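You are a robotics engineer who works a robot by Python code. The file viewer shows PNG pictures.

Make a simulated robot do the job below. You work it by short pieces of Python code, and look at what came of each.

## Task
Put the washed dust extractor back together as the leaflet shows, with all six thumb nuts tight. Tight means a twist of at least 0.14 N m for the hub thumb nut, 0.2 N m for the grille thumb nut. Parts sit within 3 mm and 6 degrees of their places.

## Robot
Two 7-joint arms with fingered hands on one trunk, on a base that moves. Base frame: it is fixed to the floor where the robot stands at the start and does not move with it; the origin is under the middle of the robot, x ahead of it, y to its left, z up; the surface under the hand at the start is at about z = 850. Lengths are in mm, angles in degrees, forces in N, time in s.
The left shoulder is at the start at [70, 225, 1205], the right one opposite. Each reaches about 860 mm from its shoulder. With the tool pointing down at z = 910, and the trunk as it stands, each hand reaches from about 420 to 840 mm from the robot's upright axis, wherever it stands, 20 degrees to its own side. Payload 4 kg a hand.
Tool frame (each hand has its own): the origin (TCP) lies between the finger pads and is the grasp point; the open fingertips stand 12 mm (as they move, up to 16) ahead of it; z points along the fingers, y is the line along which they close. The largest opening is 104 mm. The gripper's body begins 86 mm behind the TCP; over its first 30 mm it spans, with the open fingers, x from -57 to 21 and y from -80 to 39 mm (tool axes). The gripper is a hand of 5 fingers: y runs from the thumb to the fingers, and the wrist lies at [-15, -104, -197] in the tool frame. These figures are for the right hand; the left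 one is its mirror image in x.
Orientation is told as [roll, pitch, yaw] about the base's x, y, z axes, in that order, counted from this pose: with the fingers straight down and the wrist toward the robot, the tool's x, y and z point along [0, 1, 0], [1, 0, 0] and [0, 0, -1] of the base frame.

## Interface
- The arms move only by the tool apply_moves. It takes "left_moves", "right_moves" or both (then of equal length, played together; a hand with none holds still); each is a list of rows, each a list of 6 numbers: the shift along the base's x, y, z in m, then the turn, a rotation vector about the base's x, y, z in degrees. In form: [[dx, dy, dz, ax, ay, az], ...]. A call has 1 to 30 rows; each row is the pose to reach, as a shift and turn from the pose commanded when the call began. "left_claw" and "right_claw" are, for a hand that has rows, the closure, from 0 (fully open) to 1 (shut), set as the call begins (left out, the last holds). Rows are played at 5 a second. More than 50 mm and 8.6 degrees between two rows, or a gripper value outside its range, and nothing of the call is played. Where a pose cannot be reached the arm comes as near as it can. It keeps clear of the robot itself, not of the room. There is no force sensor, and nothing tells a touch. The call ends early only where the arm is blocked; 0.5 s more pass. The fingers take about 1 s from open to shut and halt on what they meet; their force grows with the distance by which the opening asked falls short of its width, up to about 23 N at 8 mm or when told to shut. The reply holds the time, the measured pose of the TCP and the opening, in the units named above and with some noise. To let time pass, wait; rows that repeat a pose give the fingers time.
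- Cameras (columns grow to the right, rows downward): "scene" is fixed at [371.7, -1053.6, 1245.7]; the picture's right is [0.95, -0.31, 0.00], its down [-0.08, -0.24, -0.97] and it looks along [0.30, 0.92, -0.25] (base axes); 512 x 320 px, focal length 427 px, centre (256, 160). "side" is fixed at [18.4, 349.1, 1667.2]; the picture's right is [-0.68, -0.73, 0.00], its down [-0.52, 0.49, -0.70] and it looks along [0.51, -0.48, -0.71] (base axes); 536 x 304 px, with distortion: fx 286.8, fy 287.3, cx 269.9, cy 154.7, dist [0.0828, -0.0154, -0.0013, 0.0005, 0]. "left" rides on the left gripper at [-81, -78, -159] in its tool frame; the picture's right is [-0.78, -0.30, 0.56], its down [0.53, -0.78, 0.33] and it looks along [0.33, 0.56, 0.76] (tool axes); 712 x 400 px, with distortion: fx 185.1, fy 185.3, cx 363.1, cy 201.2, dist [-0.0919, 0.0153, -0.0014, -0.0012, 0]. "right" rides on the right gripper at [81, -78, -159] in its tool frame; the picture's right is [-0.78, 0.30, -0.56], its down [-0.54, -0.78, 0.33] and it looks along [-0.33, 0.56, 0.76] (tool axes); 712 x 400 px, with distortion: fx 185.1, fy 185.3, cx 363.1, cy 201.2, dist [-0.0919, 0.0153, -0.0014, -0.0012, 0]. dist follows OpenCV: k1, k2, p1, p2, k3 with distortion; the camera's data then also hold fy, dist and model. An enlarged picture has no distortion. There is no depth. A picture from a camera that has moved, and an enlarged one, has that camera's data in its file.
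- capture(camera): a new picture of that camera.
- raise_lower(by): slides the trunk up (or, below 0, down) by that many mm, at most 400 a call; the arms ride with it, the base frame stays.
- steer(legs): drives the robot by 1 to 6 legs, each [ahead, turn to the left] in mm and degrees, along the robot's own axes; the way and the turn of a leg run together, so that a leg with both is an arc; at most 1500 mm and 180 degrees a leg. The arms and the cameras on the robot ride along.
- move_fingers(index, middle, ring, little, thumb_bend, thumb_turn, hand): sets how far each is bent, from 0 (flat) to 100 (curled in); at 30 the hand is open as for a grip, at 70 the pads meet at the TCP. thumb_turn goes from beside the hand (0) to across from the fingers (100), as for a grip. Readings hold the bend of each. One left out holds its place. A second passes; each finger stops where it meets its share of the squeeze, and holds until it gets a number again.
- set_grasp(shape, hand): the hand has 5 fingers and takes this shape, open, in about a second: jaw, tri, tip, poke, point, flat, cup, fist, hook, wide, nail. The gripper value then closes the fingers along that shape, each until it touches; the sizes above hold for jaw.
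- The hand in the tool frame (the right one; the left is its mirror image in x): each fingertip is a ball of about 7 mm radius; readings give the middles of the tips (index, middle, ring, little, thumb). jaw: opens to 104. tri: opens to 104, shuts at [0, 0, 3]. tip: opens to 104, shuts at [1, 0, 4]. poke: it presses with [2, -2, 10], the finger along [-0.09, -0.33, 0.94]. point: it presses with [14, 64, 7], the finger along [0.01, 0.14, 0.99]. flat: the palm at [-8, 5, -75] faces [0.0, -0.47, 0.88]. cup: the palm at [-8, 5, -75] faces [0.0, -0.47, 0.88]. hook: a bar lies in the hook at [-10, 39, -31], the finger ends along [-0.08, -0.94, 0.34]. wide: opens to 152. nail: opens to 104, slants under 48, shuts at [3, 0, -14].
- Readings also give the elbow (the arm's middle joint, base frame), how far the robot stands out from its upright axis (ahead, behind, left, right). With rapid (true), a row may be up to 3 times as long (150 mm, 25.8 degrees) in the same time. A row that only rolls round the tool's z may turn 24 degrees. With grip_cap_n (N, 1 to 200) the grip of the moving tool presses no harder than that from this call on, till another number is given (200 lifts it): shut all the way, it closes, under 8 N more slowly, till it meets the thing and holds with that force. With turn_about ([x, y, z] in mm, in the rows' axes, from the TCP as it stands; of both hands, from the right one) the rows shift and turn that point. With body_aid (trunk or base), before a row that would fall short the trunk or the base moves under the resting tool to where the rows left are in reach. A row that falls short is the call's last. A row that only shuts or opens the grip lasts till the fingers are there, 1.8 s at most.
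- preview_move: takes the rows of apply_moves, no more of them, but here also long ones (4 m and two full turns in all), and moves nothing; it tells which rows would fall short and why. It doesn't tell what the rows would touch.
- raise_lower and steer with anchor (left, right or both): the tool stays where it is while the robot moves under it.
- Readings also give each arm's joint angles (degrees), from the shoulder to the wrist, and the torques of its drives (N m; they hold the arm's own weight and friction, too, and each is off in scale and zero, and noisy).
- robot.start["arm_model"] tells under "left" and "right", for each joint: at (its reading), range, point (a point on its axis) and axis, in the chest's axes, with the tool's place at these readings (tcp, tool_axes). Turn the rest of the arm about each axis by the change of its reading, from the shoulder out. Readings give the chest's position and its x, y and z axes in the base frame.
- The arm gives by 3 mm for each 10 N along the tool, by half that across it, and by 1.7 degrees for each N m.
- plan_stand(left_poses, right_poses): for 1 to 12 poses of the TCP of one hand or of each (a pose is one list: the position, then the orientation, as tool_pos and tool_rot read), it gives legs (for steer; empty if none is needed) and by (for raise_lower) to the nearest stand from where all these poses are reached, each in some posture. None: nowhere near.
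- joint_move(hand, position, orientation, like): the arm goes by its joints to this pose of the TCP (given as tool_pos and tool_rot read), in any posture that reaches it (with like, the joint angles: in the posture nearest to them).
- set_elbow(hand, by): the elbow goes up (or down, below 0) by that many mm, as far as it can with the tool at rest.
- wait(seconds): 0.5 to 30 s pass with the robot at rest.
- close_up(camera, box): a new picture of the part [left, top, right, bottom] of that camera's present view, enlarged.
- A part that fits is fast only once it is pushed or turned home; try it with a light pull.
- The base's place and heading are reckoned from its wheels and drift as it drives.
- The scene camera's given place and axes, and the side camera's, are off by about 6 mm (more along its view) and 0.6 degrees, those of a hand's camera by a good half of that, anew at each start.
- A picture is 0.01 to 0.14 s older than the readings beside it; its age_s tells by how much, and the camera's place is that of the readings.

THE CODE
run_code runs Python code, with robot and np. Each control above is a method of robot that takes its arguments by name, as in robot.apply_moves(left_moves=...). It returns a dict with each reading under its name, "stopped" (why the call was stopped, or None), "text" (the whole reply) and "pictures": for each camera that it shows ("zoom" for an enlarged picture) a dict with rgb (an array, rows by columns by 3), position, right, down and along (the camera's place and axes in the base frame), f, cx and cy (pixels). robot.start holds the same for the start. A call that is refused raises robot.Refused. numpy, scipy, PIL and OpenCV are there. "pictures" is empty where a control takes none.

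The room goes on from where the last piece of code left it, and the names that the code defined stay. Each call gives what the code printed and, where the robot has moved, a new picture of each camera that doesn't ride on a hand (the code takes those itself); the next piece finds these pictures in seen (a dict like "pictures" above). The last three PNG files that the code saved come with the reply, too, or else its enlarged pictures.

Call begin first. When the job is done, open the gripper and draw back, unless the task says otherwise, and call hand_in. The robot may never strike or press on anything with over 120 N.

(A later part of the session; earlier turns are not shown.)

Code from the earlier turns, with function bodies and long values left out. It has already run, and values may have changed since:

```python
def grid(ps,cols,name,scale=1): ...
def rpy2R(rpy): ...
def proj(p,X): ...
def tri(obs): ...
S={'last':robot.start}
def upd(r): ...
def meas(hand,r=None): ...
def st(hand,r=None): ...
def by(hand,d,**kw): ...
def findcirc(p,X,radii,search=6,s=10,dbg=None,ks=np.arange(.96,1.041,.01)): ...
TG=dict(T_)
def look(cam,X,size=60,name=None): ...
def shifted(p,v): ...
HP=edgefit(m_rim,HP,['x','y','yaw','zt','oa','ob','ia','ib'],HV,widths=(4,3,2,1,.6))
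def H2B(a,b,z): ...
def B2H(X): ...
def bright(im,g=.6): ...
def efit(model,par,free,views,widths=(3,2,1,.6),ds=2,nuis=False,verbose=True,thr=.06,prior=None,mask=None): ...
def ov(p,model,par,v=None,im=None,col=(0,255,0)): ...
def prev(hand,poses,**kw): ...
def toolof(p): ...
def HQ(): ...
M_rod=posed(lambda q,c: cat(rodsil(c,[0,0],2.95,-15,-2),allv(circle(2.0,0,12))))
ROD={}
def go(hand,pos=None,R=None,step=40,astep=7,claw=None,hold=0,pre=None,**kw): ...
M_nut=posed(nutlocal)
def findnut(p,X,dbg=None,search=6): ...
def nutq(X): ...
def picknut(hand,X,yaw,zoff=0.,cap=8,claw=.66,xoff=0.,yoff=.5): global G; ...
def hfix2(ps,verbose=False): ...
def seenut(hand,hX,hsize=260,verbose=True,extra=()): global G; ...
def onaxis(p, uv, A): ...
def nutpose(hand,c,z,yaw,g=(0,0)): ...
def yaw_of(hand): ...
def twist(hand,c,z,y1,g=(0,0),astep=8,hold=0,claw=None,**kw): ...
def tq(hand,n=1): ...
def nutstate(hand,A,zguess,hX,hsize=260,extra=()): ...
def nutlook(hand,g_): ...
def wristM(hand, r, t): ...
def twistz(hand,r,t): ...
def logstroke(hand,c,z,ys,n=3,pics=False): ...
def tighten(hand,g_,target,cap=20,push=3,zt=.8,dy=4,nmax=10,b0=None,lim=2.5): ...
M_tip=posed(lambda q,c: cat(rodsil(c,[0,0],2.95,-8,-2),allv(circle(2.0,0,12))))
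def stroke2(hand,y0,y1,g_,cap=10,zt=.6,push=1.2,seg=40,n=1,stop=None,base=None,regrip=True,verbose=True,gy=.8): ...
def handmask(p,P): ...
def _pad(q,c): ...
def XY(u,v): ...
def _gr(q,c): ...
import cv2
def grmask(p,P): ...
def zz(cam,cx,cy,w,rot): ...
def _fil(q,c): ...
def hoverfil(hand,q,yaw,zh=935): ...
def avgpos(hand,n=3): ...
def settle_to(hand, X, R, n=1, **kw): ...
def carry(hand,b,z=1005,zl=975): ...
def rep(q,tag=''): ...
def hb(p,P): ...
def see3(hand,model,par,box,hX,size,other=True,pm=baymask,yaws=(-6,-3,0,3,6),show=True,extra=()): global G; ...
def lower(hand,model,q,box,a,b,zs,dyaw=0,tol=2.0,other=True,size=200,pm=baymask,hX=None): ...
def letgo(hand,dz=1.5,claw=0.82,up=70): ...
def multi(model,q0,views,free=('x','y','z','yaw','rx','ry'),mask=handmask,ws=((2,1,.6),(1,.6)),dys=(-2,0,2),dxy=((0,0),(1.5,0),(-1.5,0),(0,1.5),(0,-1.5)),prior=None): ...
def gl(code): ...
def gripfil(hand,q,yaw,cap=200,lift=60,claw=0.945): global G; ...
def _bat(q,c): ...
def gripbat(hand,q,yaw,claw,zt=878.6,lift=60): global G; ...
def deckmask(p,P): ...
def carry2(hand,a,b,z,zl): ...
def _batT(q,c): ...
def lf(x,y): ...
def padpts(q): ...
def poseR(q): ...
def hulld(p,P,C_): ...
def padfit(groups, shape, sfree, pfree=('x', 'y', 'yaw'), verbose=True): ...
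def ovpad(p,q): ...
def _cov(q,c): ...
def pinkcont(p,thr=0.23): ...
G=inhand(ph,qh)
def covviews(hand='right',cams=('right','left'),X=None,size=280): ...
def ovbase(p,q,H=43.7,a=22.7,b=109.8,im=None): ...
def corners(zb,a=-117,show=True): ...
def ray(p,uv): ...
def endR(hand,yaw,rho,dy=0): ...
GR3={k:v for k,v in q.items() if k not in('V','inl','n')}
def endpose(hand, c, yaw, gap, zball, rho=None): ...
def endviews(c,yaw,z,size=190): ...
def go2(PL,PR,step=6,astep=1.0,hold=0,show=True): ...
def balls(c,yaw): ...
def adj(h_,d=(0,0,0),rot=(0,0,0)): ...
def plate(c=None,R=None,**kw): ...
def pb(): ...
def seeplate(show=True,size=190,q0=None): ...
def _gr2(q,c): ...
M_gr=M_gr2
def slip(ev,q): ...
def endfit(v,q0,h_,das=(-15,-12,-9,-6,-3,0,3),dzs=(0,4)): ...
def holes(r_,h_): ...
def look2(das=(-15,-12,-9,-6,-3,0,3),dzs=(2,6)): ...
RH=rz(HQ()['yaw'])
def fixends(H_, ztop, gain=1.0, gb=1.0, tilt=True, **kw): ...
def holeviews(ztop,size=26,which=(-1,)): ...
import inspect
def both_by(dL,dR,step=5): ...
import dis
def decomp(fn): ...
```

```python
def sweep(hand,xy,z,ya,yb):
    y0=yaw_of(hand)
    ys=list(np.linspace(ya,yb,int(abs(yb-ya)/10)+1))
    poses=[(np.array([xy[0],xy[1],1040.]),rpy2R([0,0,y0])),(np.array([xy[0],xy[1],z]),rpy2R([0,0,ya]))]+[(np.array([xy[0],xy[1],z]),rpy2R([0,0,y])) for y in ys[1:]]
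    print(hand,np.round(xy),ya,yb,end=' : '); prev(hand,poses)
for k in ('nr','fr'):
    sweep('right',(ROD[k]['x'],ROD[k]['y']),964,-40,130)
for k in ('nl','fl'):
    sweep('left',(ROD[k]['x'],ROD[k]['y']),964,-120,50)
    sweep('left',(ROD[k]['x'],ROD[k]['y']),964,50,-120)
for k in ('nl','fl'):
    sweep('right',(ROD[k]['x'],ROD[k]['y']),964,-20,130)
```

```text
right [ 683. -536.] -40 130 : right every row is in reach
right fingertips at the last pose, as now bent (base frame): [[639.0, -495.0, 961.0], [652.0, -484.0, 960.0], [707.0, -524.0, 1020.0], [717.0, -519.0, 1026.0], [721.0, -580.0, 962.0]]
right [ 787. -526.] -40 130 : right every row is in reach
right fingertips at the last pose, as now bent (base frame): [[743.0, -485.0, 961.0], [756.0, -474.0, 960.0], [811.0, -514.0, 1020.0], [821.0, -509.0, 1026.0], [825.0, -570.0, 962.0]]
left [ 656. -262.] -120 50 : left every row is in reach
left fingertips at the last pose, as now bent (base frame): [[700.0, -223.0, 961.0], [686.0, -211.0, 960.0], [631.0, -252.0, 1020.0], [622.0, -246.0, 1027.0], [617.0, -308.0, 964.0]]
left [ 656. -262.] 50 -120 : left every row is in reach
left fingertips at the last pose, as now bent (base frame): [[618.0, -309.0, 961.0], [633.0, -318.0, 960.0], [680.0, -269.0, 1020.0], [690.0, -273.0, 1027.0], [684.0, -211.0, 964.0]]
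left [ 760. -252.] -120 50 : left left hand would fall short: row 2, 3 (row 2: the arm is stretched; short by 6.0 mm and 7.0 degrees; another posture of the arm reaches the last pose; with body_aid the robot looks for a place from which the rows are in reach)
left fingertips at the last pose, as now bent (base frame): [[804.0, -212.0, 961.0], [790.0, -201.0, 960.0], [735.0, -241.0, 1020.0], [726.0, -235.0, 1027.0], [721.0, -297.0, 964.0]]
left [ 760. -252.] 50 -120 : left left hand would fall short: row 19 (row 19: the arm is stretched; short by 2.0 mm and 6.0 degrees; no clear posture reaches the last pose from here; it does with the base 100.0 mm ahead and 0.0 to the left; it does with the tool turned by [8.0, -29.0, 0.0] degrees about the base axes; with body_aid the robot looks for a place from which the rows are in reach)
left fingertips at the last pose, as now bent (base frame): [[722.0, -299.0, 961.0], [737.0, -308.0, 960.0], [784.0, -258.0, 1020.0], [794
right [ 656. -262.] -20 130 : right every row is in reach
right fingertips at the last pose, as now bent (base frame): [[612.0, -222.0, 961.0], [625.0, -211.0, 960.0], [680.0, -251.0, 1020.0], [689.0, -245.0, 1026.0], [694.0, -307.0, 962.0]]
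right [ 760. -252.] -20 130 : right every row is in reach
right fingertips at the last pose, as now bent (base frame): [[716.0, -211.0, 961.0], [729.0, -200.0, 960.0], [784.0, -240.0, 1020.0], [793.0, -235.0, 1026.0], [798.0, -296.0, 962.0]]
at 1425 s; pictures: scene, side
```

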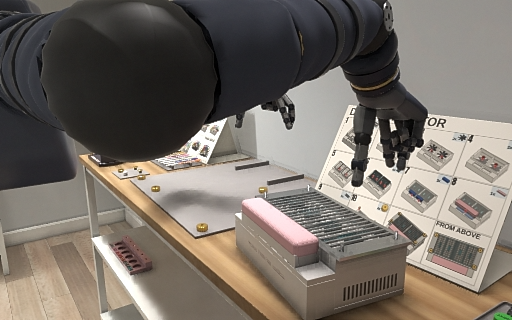

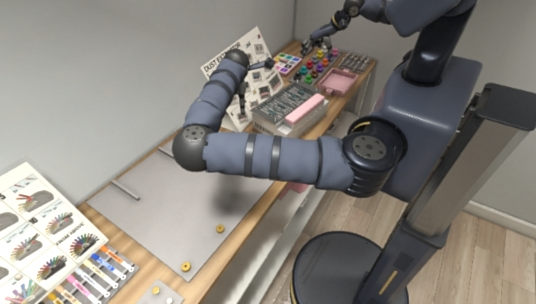

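```python
for fn in (M_gr,M_tip,M_rod,M_nut,look2,findcirc,shifted,HQ): decomp(fn)
print(GR3); print(ROD['nr'].keys())
```

```text
def model (q, cam)
   _u=P6(q) | t=_u0; R=_u1 | _u=local(q,(R.T@(cam-t))) | s=_u0; v=_u1 | return (((np.array(s,float)@R.T)+t),np.array(v))
def model (q, cam)
   _u=P6(q) | t=_u0; R=_u1 | _u=local(q,(R.T@(cam-t))) | s=_u0; v=_u1 | return (((np.array(s,float)@R.T)+t),np.array(v))
def model (q, cam)
   _u=P6(q) | t=_u0; R=_u1 | _u=local(q,(R.T@(cam-t))) | s=_u0; v=_u1 | return (((np.array(s,float)@R.T)+t),np.array(v))
def model (q, cam)
   _u=P6(q) | t=_u0; R=_u1 | _u=local(q,(R.T@(cam-t))) | s=_u0; v=_u1 | return (((np.array(s,float)@R.T)+t),np.array(v))
def look2 (das=(-15, -12, -9, -6, -3, 0, 3), dzs=(2, 6))
   e_=Rot_.from_matrix(PP['R']).as_euler('xyz',degrees=True) | q0=dict(GR3,x=PP['c'][0],y=PP['c'][1],z=PP['c'][2],yaw=e_[2],rx=e_[0],ry=e_[1]) | ev=endviews(PP['c'],e_[2],PP['c'][2],190) | o=[] | H_={} | L302: | for in zip(ev,('left', 'right')) (end L618) | _u=it | v=_u0; h_=_u1 | _u=endfit(v,q0,h_,das,dzs) | r_=_u0; E=_u1 | d=_u2 | o.append(r_) | H_[h_]=holes(r_,h_) | print(' ',h_,'edge-TCP',np.round(d,1),'holes',np.round(H_[h_],1).tolist(),('yaw %.2f rx %.1f ry %.1f inl %.2f'%((r_['yaw']-HQ()['yaw']),r_['rx'],r_['ry'],r_['inl']))) | goto L302 | L618: | zip(ev,('left', 'right')) | L666: | for in zip(ev,o) (end L714) | _u=it | v=_u0; r_=_u1 |   append ov(v,M_gr,r_) | goto L666 | L714: | zip(ev,o) | r_=r_ | v=v | grid([],2,'a.png',1.3) | return (ev,o,H_) | r_=? | v=?
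def findcirc (p, X, radii, search=6, s=10, dbg=None, ks=array([0.96, 0.97, 0.98, 0.99, 1.  , 1.01, 1.02, 1.03, 1.04]))
   radii=np.atleast_1d(radii) | size=(2*((radii.max()+search)+2)) | size=np.ceil(size) | im=patch(p,X,size,s) | f=np.sqrt((im.astype(np.float32)+5)) | f=cv2.GaussianBlur(f,(0, 0),1.5) | gx=(cv2.Sobel(f,cv2.CV_32F,1,0)/8) | gy=(cv2.Sobel(f,cv2.CV_32F,0,1)/8) | a=np.linspace(0,(2*np.pi),48,endpoint=False) | n=im.shape[0] | c0=((n-1)/2) | score=<code score> | g=np.arange((-search*s),((search*s)+1),2) | cs=(np.stack(np.meshgrid(g,g),-1).reshape(-1,2)+c0) | sc=score(cs,radii) | c=cs[sc.argmax()] | best=(-1,) | g=np.arange(-3,3.01,0.2) | cs=(np.stack(np.meshgrid(g,g),-1).reshape(-1,2)+c) | L1042: | for in ks (end L1194) | k=it | sc=score(cs,(radii*k)) | if_true (sc.max()>best[0]) ->L1120 | goto L1042 | L1120: | best=(sc.max(),cs[sc.argmax()],k) | goto L1042 | L1194: | ks | _u=best | sc=_u0; c=_u1 | k=_u2 | if_none dbg ->L1584 | im=im.copy() | L1256: | for in (radii*k) (end L1546) | r_=it | L1278: | for in a[None:None:2] (end L1538) | t=it | cv2.circle(im,(int(round((c[0]+((r_*s)*np.cos(t))))),int(round((c[1]+((r_*s)*np.sin(t)))))),2,(0, 255, 0),-1) | goto L1278 | L1538: | a[None:None:2] | goto L1256 | L1546: | (radii*k) | dbg.append(im) | L1584: | Y=unpatch(X,size,s,c[0],c[1]) | return (Y,proj(p,Y),sc,k)
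def score ('cs', 'rs')
   if_false (len(cs)>20000) ->L116 | return np.r_[(score(cs[None:20000],rs),score(cs[20000:None],rs))] | L116: | tot=0 | L124: | for in rs (end L808) | r_=it | mx=(cs[(None:None,0,None)]+((r_*s)*np.cos(a))).astype(np.float32) | my=(cs[(None:None,1,None)]+((r_*s)*np.sin(a))).astype(np.float32) | g=((cv2.remap(gx,mx,my,cv2.INTER_LINEAR)*np.cos(a)[(None,None:None,None)])+(cv2.remap(gy,mx,my,cv2.INTER_LINEAR)*np.sin(a)[(None,None:None,None)])) | tot=(tot+np.sqrt(np.linalg.norm(g,axis=2)).mean(1)) | goto L124 | L808: | rs | return tot
def shifted (p, v)
   q=dict(p) | Rn=(Rot.from_rotvec(v[3:None],degrees=True).as_matrix()@camR(p)) | q['position']=(p['position']+v[None:3]) | _u=Rn.T | q['right']=_u0 | q['down']=_u1 | q['along']=_u2 | return q
def HQ ()
   return dict(x=HP['x'],y=HP['y'],z=HP['zt'],yaw=HP['yaw'])
{'x': np.float64(792.6203484631815), 'y': np.float64(150.30642795878623), 'z': np.float64(878.1633499840973), 'yaw': np.float64(11.851277082874148), 'la': np.float64(69.23527568491521), 'lb': np.float64(156.2352824978137), 'ha': np.float64(52.09544605255658), 'hb': np.float64(136.8801055805633), 'rh': np.float64(3.3291094358802114), 'rx': 0, 'ry': 0, 'wa': 58, 'wb': np.float64(124.02123314715337)}
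dict_keys(['x', 'y', 'z', 'yaw', 'V', 'inl', 'n'])
at 1425 s; pictures: none, as the robot has not moved
```

```python
c_=H2B(0.6,0,949.5)
GQ=dict(GR3,x=c_[0],y=c_[1],z=949.5,yaw=HP['yaw'],rx=0,ry=0)
def gfix(ps,verbose=True,show=False):
    ps=[p for p in ps if p is not None]
    q=efit(M_gr,GQ,[],[ps[0]],nuis=True,widths=(3,2,1.2,0.7,0.5),ds=3,verbose=False,mask=handmask)
    if verbose: print(' gfix',ps[0]['cam'],q['V'][0].round(1),q['n'],round(q['inl'],2))
    return [shifted(p,q['V'][0]) for p in ps]
STUD={'nl':H2B(-52.25,137.6,963.3),'fl':H2B(52.25,137.6,963.3),'nr':H2B(-52.25,-137.6,963.3),'fr':H2B(52.25,-137.6,963.3)}
VW={k:[] for k in STUD}; ovs=[]
def studviews(hand,keys,sb):
    ps=gfix([look(hand,H2B(0,sb*105,949.5),170)]+[look(hand,STUD[k]-[0,0,5],36) for k in keys])
    ovs.append(ov(ps[0],M_gr,GQ))
    for k,p in zip(keys,ps[1:]): VW[k].append(p)
go('left',[600,200,1080],[0,0,0],hold=0)
for pos,yaw in ((H2B(20,-150,1025),10),(H2B(25,-90,1025),90),(H2B(60,-170,1025),-20)):
    go('right',pos,[0,0,yaw],hold=2,claw=0.3); st('right')
    studviews('right',('nr','fr'),-1)
grid(ovs,2,'a.png')
grid([p for k in ('nr','fr') for p in VW[k]],3,'b.png',0.7)
```

```text
right t=1430.9 pos [ 757.2 -540.3 1025.3] rpy [ 0.2 -0.4 10.3] err [1.2 1.  0.3] [ 0.3 -0.4  0.3] open 73.2 stopped None
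 gfix right [ 1.2  0.4 -0.3  0.1 -0.1  0.1] 126 0.67
right t=1435.1 pos [ 755.  -479.7 1025. ] rpy [-0.1 -0.1 90.3] err [0.  1.4 0. ] [ 0.1 -0.1  0.3] open 73.2 stopped None
 gfix right [ 1.3 -0.2 -0.2 -0.1 -0.2  0.1] 122 0.7
right t=1440.5 pos [ 797.9 -556.5 1024.9] rpy [  0.1   0.  -19.8] err [ 0.1  0.7 -0.1] [ 0.1 -0.   0.2] open 73.2 stopped None
 gfix right [ 0.9  1.1 -0.2  0.1 -0.1  0.2] 129 0.69
at 1441 s; pictures: scene, side, a.png, b.png
```

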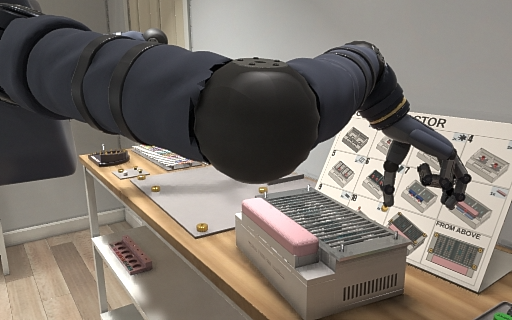

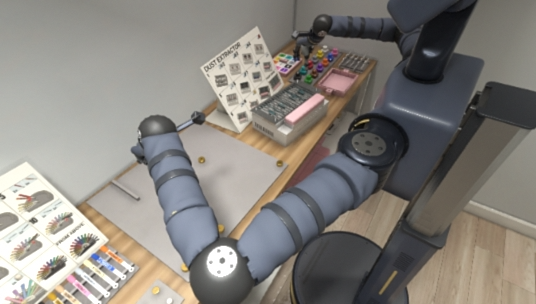

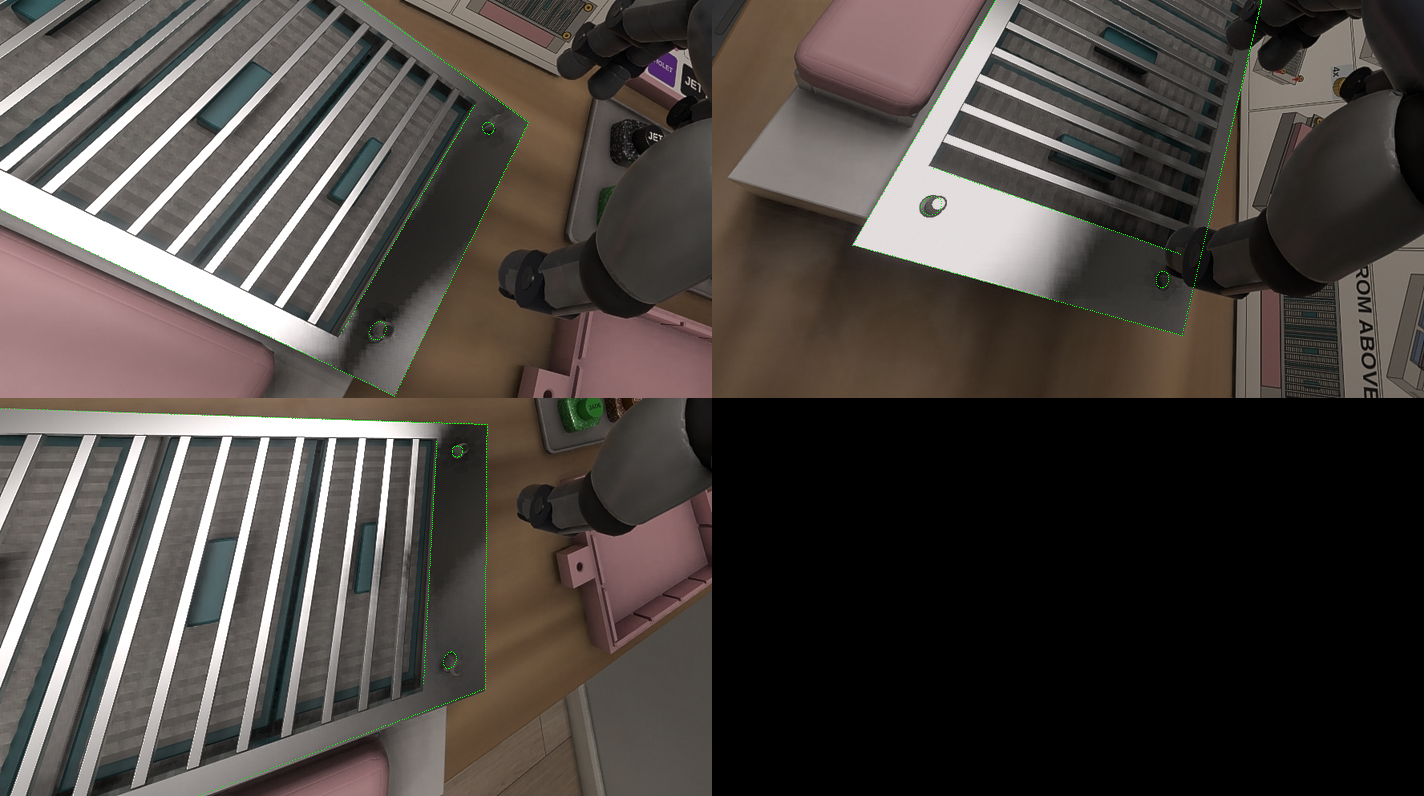

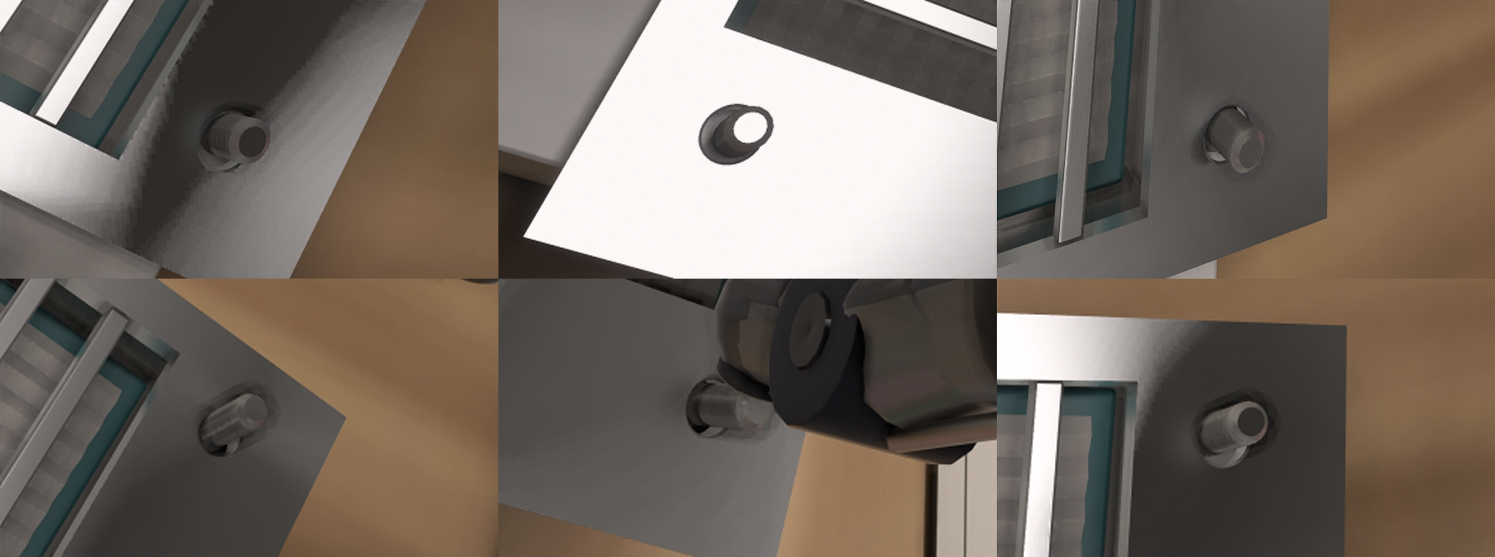

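```python
def drawcirc(p,X,r,im=None,col=(0,255,0),n=24):
    im=p['rgb'].copy() if im is None else im
    for t in np.linspace(0,2*np.pi,n,endpoint=False):
        uv=proj(p,np.array(X)+[r*np.cos(t),r*np.sin(t),0]); cv2.circle(im,(int(round(uv[0])),int(round(uv[1]))),1,col,-1)
    return im
def fitstud(k,use):
    obs=[];ims=[]
    for i,p in enumerate(VW[k]):
        Y,uv,sc,kk=findcirc(p,STUD[k],[2.05],search=2,s=20,ks=np.array([0.95,1,1.05]))
        print(k,i,B2H(Y).round(2),round(float(sc),2),kk)
        if i in use: obs.append((p,uv))
        im=drawcirc(p,STUD[k],2.05,col=(255,0,0)); im=drawcirc(p,Y,2.05*kk,im)
        c=proj(p,STUD[k]).astype(int); ims.append(np.ascontiguousarray(bright(im[max(0,c[1]-80):c[1]+80,c[0]-80:c[0]+80])))
    X,e=tri(obs); print(k,'tri',B2H(X).round(2),np.round(e,2))
    return X,ims
Xn,i1=fitstud('nr',(0,1,2)); Xf,i2=fitstud('fr',(0,2))
go('right',[720,-560,1080],[0,0,30],hold=0)
ovs=[]
for pos,yaw in ((H2B(20,150,1025),0),(H2B(25,90,1025),-70),(H2B(60,170,1025),30)):
    go('left',pos,[0,0,yaw],hold=2,claw=0.3); st('left')
    studviews('left',('nl','fl'),1)
Xnl,i3=fitstud('nl',(0,1,2)); Xfl,i4=fitstud('fl',(0,2))
grid(ovs,2,'a.png')
grid(i1+i2+i3+i4,6,'b.png',1.5)
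```

```text
nr 0 [ -50.84 -136.34  963.3 ] 0.79 0.95
nr 1 [ -50.88 -136.82  963.3 ] 1.44 1.0
nr 2 [ -51.2  -136.47  963.3 ] 0.51 0.95
nr tri [ -50.97 -136.56  963.2 ] [0.23 0.27 0.27]
fr 0 [  53.89 -136.23  963.3 ] 0.44 1.0
fr 1 [  51.84 -137.18  963.3 ] 0.4 0.95
fr 2 [  53.31 -136.31  963.3 ] 0.9 0.95
fr tri [  53.16 -135.82  964.67] [0. 0.]
left t=1448.2 pos [ 725.4 -242.5 1025.4] rpy [0.  0.  0.1] err [-0.7  0.3  0.4] [0.  0.  0.1] open 74.4 stopped None
 gfix left [ 0.8 -0.3 -0.6 -0.  -0.1  0.1] 109 0.66
left t=1450.9 pos [ 735.7 -303.1 1025.6] rpy [  0.2   0.  -70. ] err [-1.4 -1.1  0.6] [ 0.1 -0.2  0. ] open 74.4 stopped None
 gfix left [ 0.3  0.3 -0.9  0.1  0.   0.1] 98 0.62
left t=1454.4 pos [ 763.8 -219.1 1025.8] rpy [ 0.1  0.1 29.9] err [-0.1 -0.2  0.8] [ 0.   0.1 -0.1] open 74.4 stopped None
 gfix left [ 0.5 -0.2 -0.3 -0.1 -0.1  0.1] 126 0.63
nl 0 [-51.57 137.2  963.3 ] 0.68 0.95
nl 1 [-51.5  137.43 963.3 ] 1.42 1.0
nl 2 [-52.   137.12 963.3 ] 1.25 1.0
nl tri [-51.66 137.18 963.68] [0.11 0.29 0.27]
fl 0 [ 52.73 137.75 963.3 ] 0.43 1.05
fl 1 [ 53.11 135.49 963.3 ] 0.27 0.95
fl 2 [ 52.38 137.44 963.3 ] 0.94 0.95
fl tri [ 52.33 137.39 963.97] [0.17 0.17]
at 1454 s; pictures: scene, side, a.png, b.png
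```

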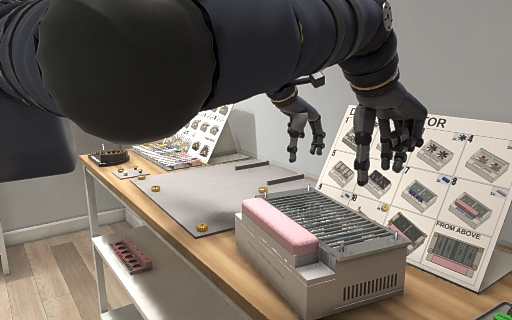

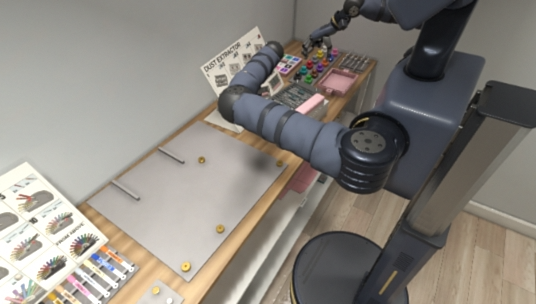

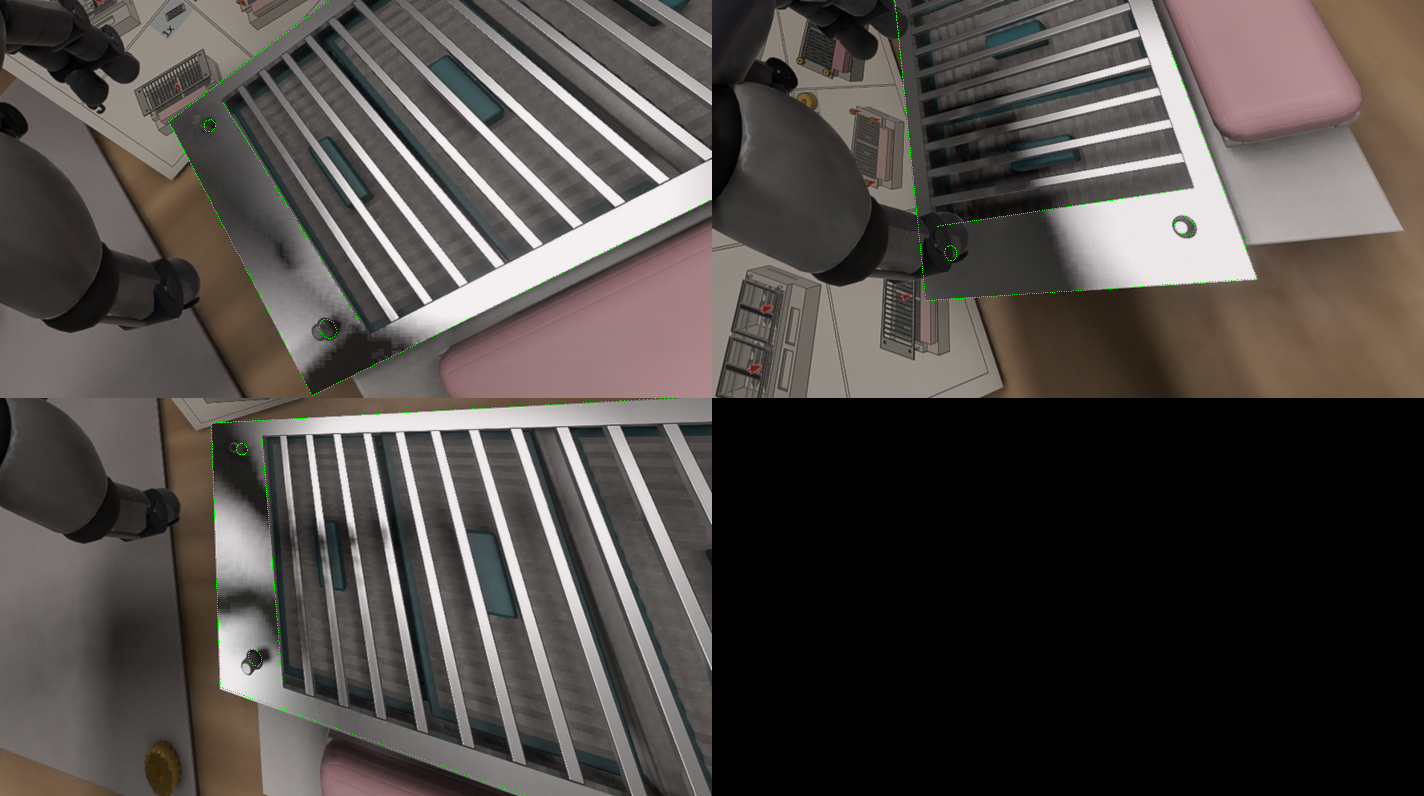

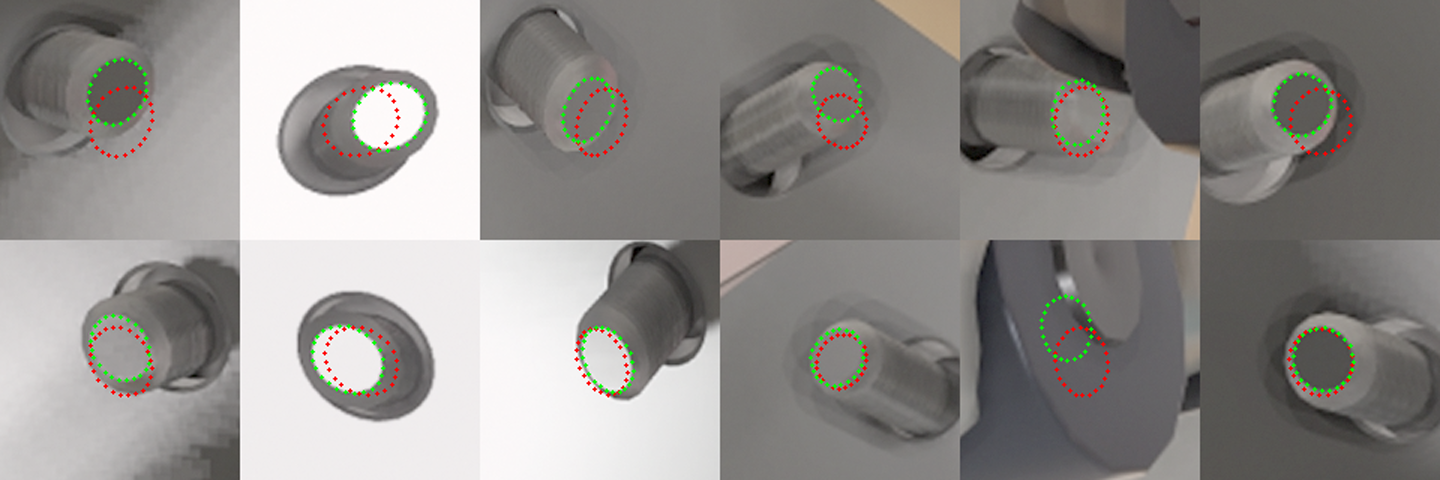

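```python
SG_={'nr':H2B(-50.95,-136.55,963.5),'fr':H2B(53.45,-136.25,963.5),'nl':H2B(-51.7,137.2,963.6),'fl':H2B(52.45,137.5,963.6)}
go('left',[700,-100,1080],[0,0,10],hold=0)
go('left',[600,380,1080],[0,0,10],hold=0); st('left')
prev('right',[(np.array([650,-330,1060.]),rpy2R([0,0,55])),(TG['gC']+[0,0,130],rpy2R([0,0,60])),(TG['gC'],rpy2R([0,0,60]))])
go('right',[650,-330,1060],[0,0,55],claw=0.66,grip_cap_n=200); go('right',TG['gC']+[0,0,130],[0,0,60]); st('right')
p=look('right',TG['gC'],120); dbg=[]
Y,sc,k=findnut(p,TG['gC'],dbg); print(Y.round(1),sc,k)
grid([p,dbg[0]],2,'a.png')
```

```text
left t=1458.9 pos [ 598.3  381.9 1080.2] rpy [ 0.3  0.  10.1] err [-1.7  1.9  0.2] [0.3 0.1 0.1] open 74.4 stopped None
right every row is in reach
right fingertips at the last pose, as now bent (base frame): [[549.0, -131.0, 868.0], [565.0, -139.0, 868.0], [554.0, -192.0, 927.0], [562.0, -199.0, 934.0], [513.0, -211.0, 869.0]]
right t=1462.7 pos [ 535.6 -172.6 1001.6] rpy [ 0.1 -0.4 60.2] err [ 0.7  1.3 -0.5] [ 0.4 -0.1  0.2] open 34.9 stopped None
[ 534.4 -173.6  872.1] 2.192243051573282 0.99
at 1463 s; pictures: scene, side, a.png
```

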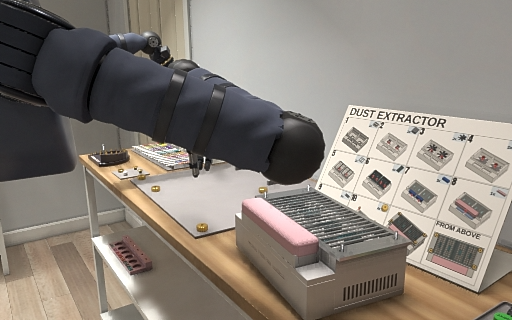

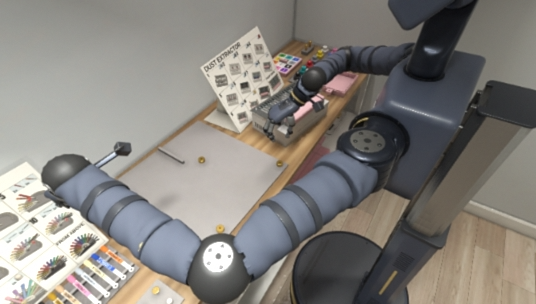

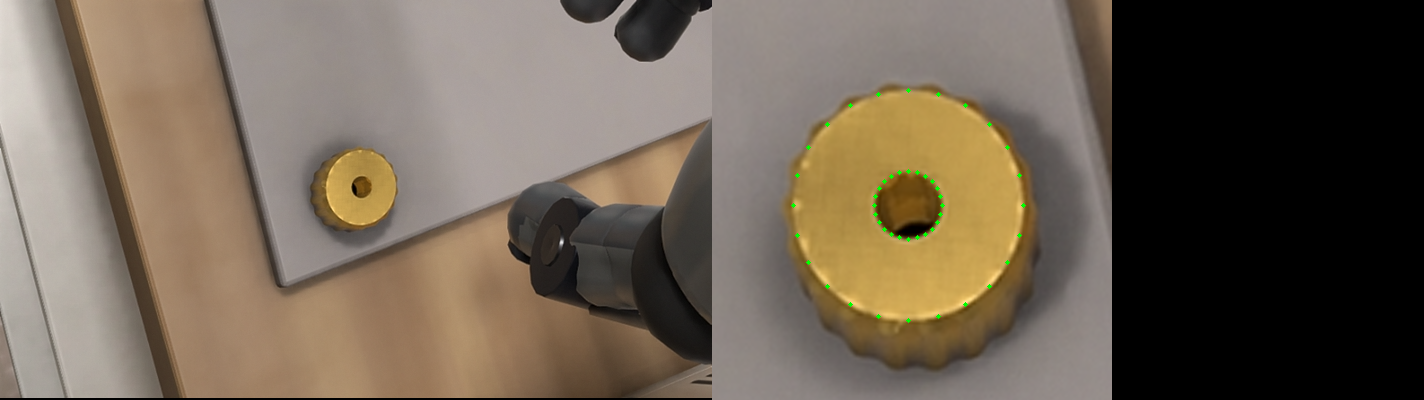

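```python
print(S['last']['right_elbow'],S['last']['right_joint angles'])
go('right',Y+[0,0,70],[0,0,60]); print(S['last']['right_elbow'],S['last']['right_joint angles'])
```

```text
[582.4, -560.7, 1125.0] [65.3, 27.6, -76.3, 129.7, 45.8, -80.1, 48.8]
[564.6, -573.1, 1092.3] [58.4, 28.7, -81.3, 126.8, 36.6, -74.3, 47.5]
at 1463 s; pictures: scene, side
```

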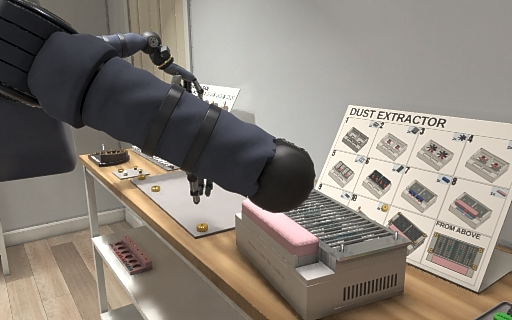

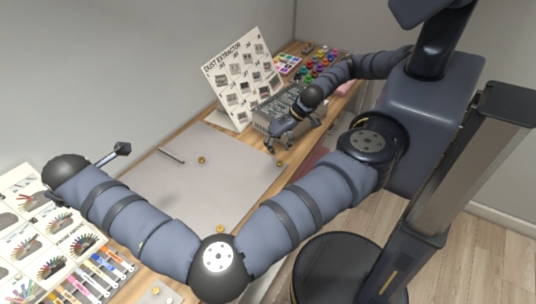

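```python
p,q=picknut('right',Y,60,zoff=0.5,cap=8)
print(S['last']['right_elbow'], {k:round(float(q[k]),2) for k in ('rx','ry')})
grid([ov(p,M_nut,q)],1,'a.png')
```

```text
right t=1464.9 pos [ 536.5 -173.3  893.8] rpy [ 0.1 -0.3 60.2] err [ 2.1  0.3 -0.3] [ 0.3 -0.1  0.2] open 34.9 stopped None
nut [ 535.  -173.8  872.1] 1.14 1
right t=1466.7 pos [ 534.8 -173.2  874.1] rpy [ 0.2 -0.3 60.3] err [1.3 1.8 0.6] [0.4 0.  0.3] open 34.9 stopped None
before closing [-0.8   1.35  0.95] 1.24
right t=1468.6 pos [ 535.1 -173.   874.3] rpy [ 0.1 -0.3 60.2] err [1.6 2.  0.8] [ 0.3 -0.1  0.2] open 18.3 stopped None
[[8.8, 14.8, 4.1], [-9.0, 15.9, 3.3], [-23.9, -6.8, -61.7], [-36.0, -8.0, -67.6], [1.1, -16.5, 3.7]]
closed [-1.75  1.84  1.17] 1.24 0.99
right t=1469.7 pos [ 532.9 -173.7  897.1] rpy [ 0.1 -0.3 60.2] err [-0.6  1.3 -0.4] [ 0.3 -0.1  0.2] open 18.3 stopped None
[[8.8, 14.8, 4.1], [-9.0, 15.9, 3.3], [-25.0, -3.8, -65.1], [-36.7, -6.3, -70.4], [0.1, -17.3, 3.4]]
{'x': 535.98, 'y': -173.63, 'rx': -1.09, 'ry': 1.4} n 31 med 0.036 inl 0.9
lifted [-1.85  1.88  1.17] 1.29 0.98
[551.5, -579.8, 1074.8] {'rx': -1.09, 'ry': 1.4}
at 1470 s; pictures: scene, side, b.png, a.png
```

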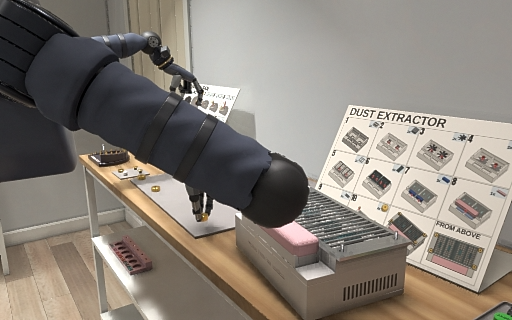

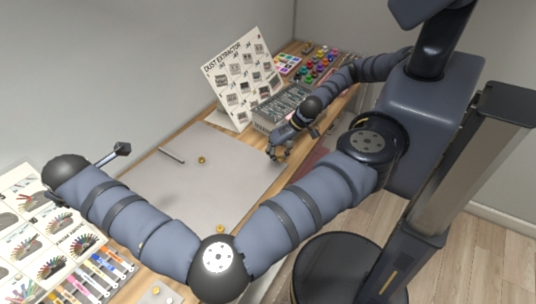

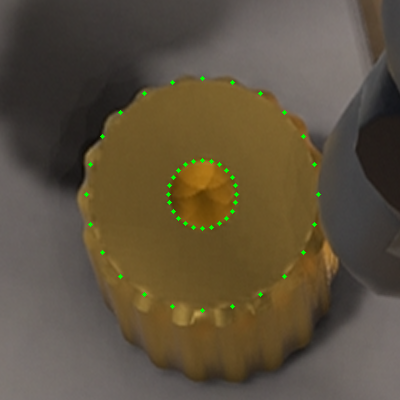

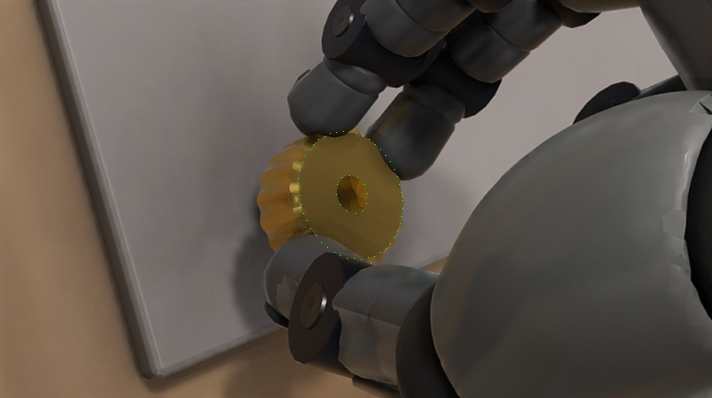

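```python
by('right',[0,0,130],step=30)
R100=rpy2R([0,0,100])
go('right',[640,-400,1040],[0,0,80],step=30)
go('right',SG_['nr']+[0,0,50]-R100@G[0],R100,step=30)
go('right',SG_['nr']+[0,0,24]-R100@G[0],R100,step=10,hold=2); st('right')
print(S['last']['right_fingertips'])
def hover(hand,key,other=('scene',),size=150):
    T,R=meas(hand); Xn=T+R@G[0]; sb=1 if key[1]=='l' else -1; sa=1 if key[0]=='f' else -1
    ph=gfix([look(hand,H2B(sa*25,sb*115,949.5),size+40),look(hand,Xn-[0,0,8],70)])
    po=[gfix([look(c,H2B(0,sb*120,949.5),150),look(c,Xn-[0,0,10],45)]) for c in other]
    return ph,po,Xn
ph,po,Xn=hover('right','nr')
grid([ov(ph[0],M_gr,GQ),ph[1],ov(po[0][0],M_gr,GQ),po[0][1]],2,'a.png')
```

```text
right t=1476.4 pos [ 682.2 -536.3  987.8] rpy [  0.4   0.1 100.1] err [-0.4  0.8 -0.9] [-0.2  0.4  0.1] open 18.6 stopped None
[[7.9, 14.1, 2.9], [-9.7, 16.3, 3.3], [-25.0, -3.8, -65.1], [-36.7, -6.3, -70.4], [0.1, -17.3, 3.4]]
 gfix right [ 0.6 -0.3  0.  -0.  -0.1 -0. ] 54 0.44
Traceback (most recent call last):
  File "code245", line 5, in gfix
    q=efit(M_gr,GQ,[],[ps[0]],nuis=True,widths=(3,2,1.2,0.7,0.5),ds=3,verbose=False,mask=handmask)
  File "code31", line 41, in efit
    if mask is not None: ok&=mask(q,P)
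                             ~~~~^^^^^
  File "code98", line 7, in handmask
    T,R=toolof(p); sx=1 if p['cam']=='right' else -1
        ~~~~~~^^^
  File "code37", line 5, in toolof
    R=Rc@NOM[cam][1].T; return pos-R@NOM[cam][0],R
         ~~~^^^^^
KeyError: 'scene'
at 1476 s; pictures: scene, side, 2630_zoom.png, 2631_zoom.png, 2632_zoom.png
```

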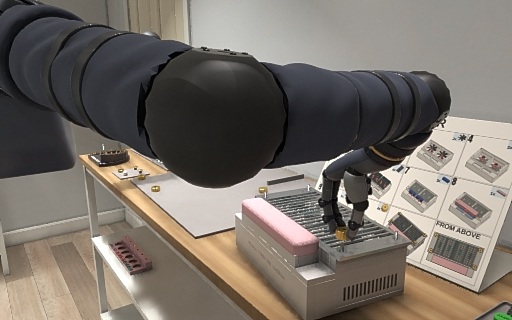

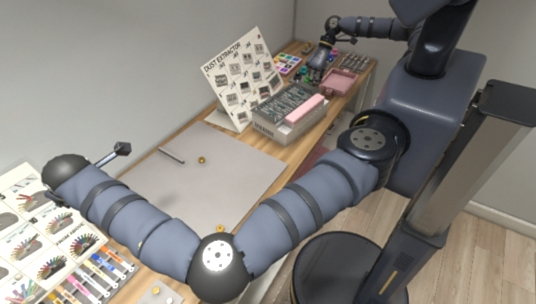

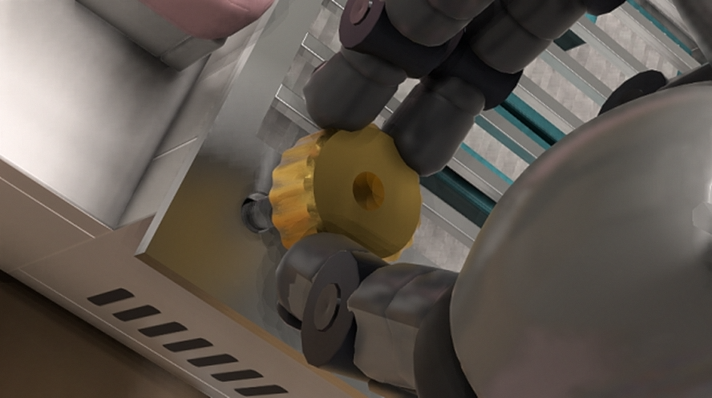

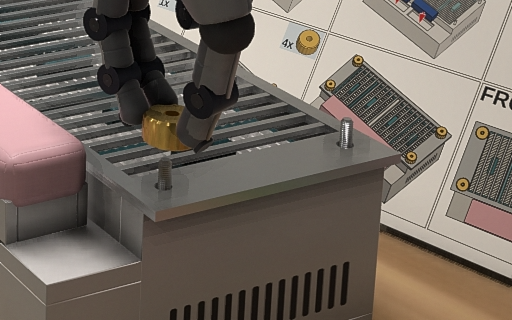

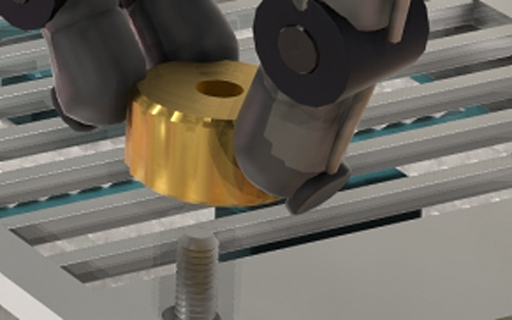

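```python
def hmask(p,P):
    return handmask(p,P) if p['cam'] in ('left','right') else np.ones(len(P),bool)
def gfix(ps,verbose=True,show=False):
    ps=[p for p in ps if p is not None]
    q=efit(M_gr,GQ,[],[ps[0]],nuis=True,widths=(3,2,1.2,0.7,0.5),ds=3,verbose=False,mask=hmask)
    if verbose: print(' gfix',ps[0]['cam'],q['V'][0].round(1),q['n'],round(q['inl'],2))
    return [shifted(p,q['V'][0]) for p in ps]
ph,po,Xn=hover('right','nr')
Y,sc,k=findnut(ph[1],Xn,search=4); print('hand only',B2H(Y).round(2),sc,k)
ps_=po[0][1]
im1=drawcirc(ph[1],Y,11.55); drawcirc(ph[1],Y,3.4,im1); drawcirc(ph[1],SG_['nr'],2,im1,(255,0,0)); drawcirc(ph[1],SG_['nr']-[0,0,14],3,im1,(255,0,0))
im2=drawcirc(ps_,Y,11.55); drawcirc(ps_,Y,3.4,im2); drawcirc(ps_,SG_['nr'],2,im2,(255,0,0)); drawcirc(ps_,Y-[0,0,13.5],11.55,im2,(0,255,255))
grid([ov(ph[0],M_gr,GQ),im1,ov(po[0][0],M_gr,GQ),im2],2,'a.png',1.3)
```

```text
gfix right [ 0.6 -0.5  0.1 -0.1 -0.1 -0. ] 58 0.41
 gfix scene [ 0.1 -0.2 -0.1 -0.   0.  -0.1] 93 0.37
hand only [ -49.88 -137.91  986.61] 1.370396621321048 0.98
at 1476 s; pictures: a.png
```

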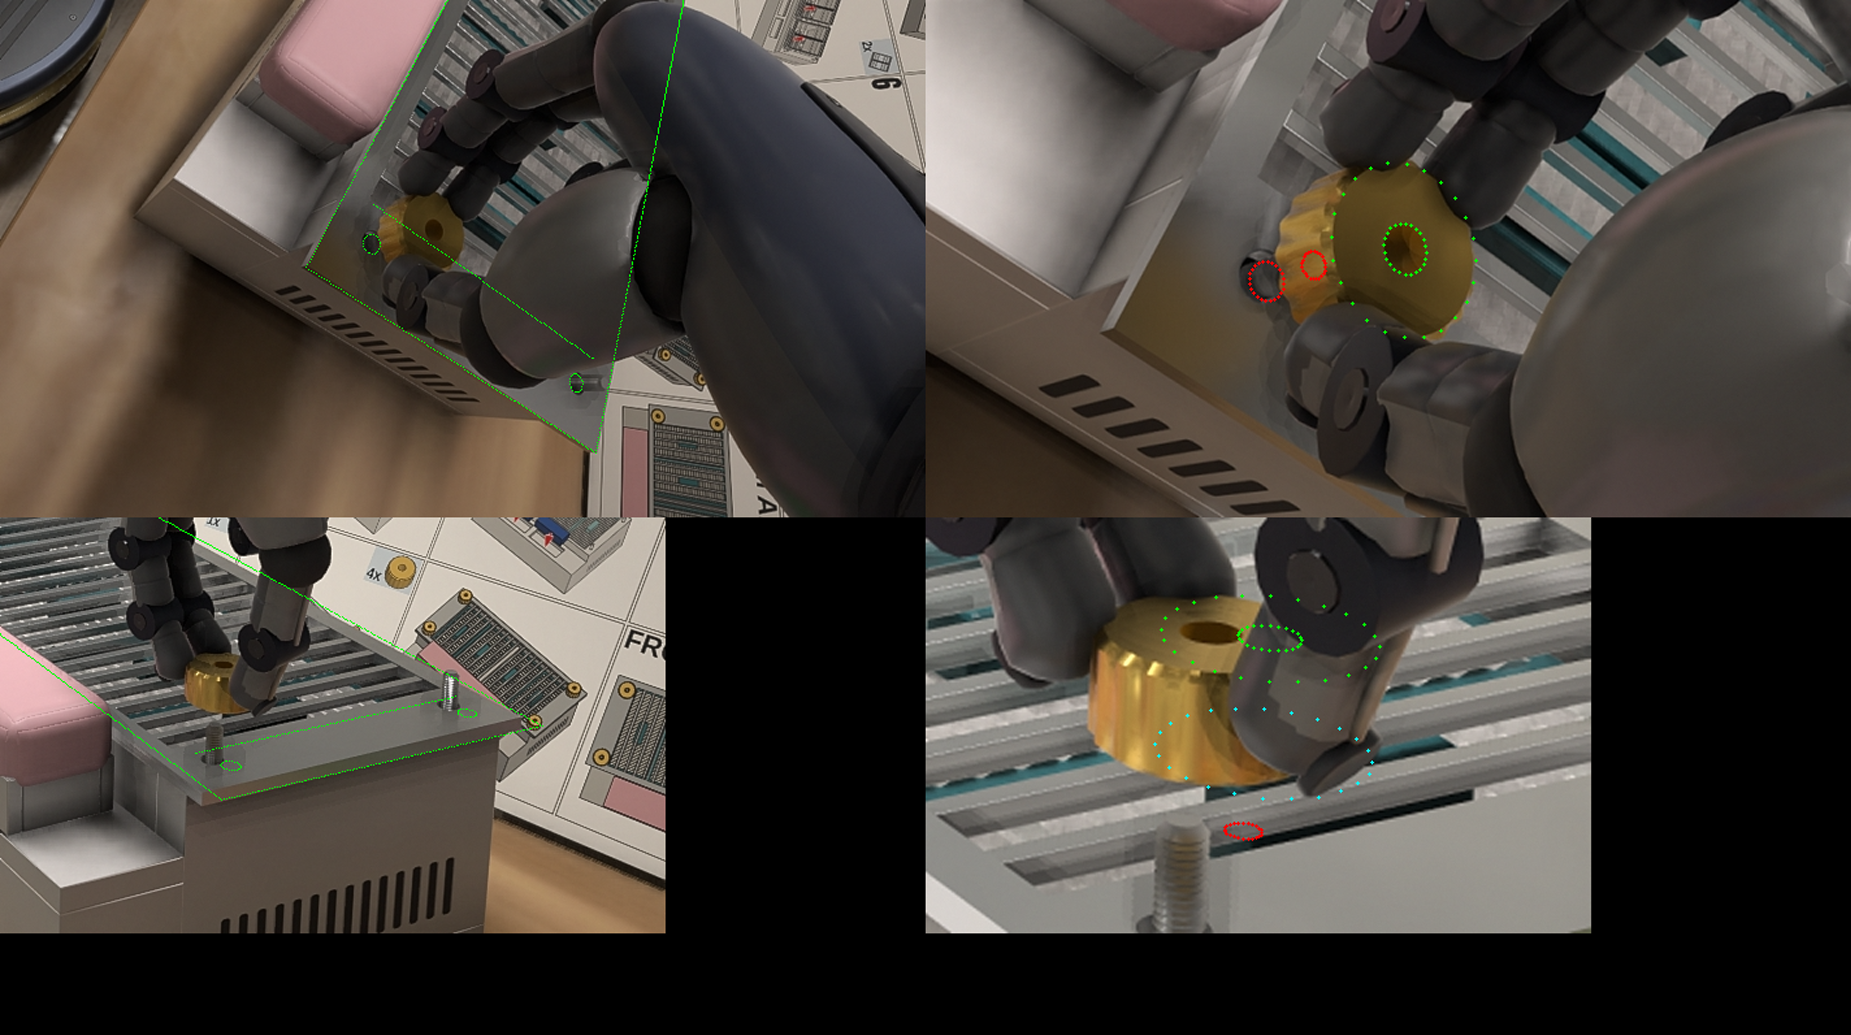

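```python
def scenefix(key,cam='scene'):
    # pixel offset of the fixed camera, from a stud tip; applied as a small rotation
    pass
def nutmeas(hand,key,show=True,size=190):
    global G
    T,R=meas(hand); Xn=T+R@G[0]; sb=1 if key[1]=='l' else -1; sa=1 if key[0]=='f' else -1
    ph=gfix([look(hand,H2B(sa*25,sb*115,949.5),size),look(hand,Xn-[0,0,6],60)])
    T,R=toolof(ph[1]); S['Ttrue']=T
    Y,sc,k=findnut(ph[1],T+R@G[0],search=4)
    G=(R.T@(Y-T),G[1])
    d=SG_[key]-Y
    print('nut',B2H(Y).round(2),'to stud (a,b)',(RH.T@d)[:2].round(2),'hand',G[0].round(2),'sc %.2f k %.2f'%(sc,k))
    im=drawcirc(ph[1],Y,11.55); drawcirc(ph[1],Y,3.4,im); drawcirc(ph[1],SG_[key],2,im,(255,0,0)); drawcirc(ph[1],SG_[key]-[0,0,14],3,im,(255,0,0))
    return Y,d,[ov(ph[0],M_gr,GQ),im]
d=SG_['nr']-Y
by('right',[d[0],d[1],979.0-Y[2]],step=4,hold=2); st('right')
Y,d,ims=nutmeas('right','nr')
ps_=look('scene',SG_['nr']+RH@np.array([-5,3.5,8]),45)
grid(ims+[ps_],2,'a.png',1.2)
```

```text
right t=1477.3 pos [ 682.2 -534.   981.3] rpy [  0.4   0.  100.1] err [0.8 1.9 0.2] [-0.1  0.4  0.1] open 18.6 stopped None
 gfix right [ 0.5 -0.2 -0.  -0.  -0.1 -0. ] 54 0.54
nut [ -50.5  -135.24  979.33] to stud (a,b) [-0.45 -1.31] hand [-2.1   1.2   1.17] sc 1.30 k 0.98
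at 1477 s; pictures: scene, side, a.png
```

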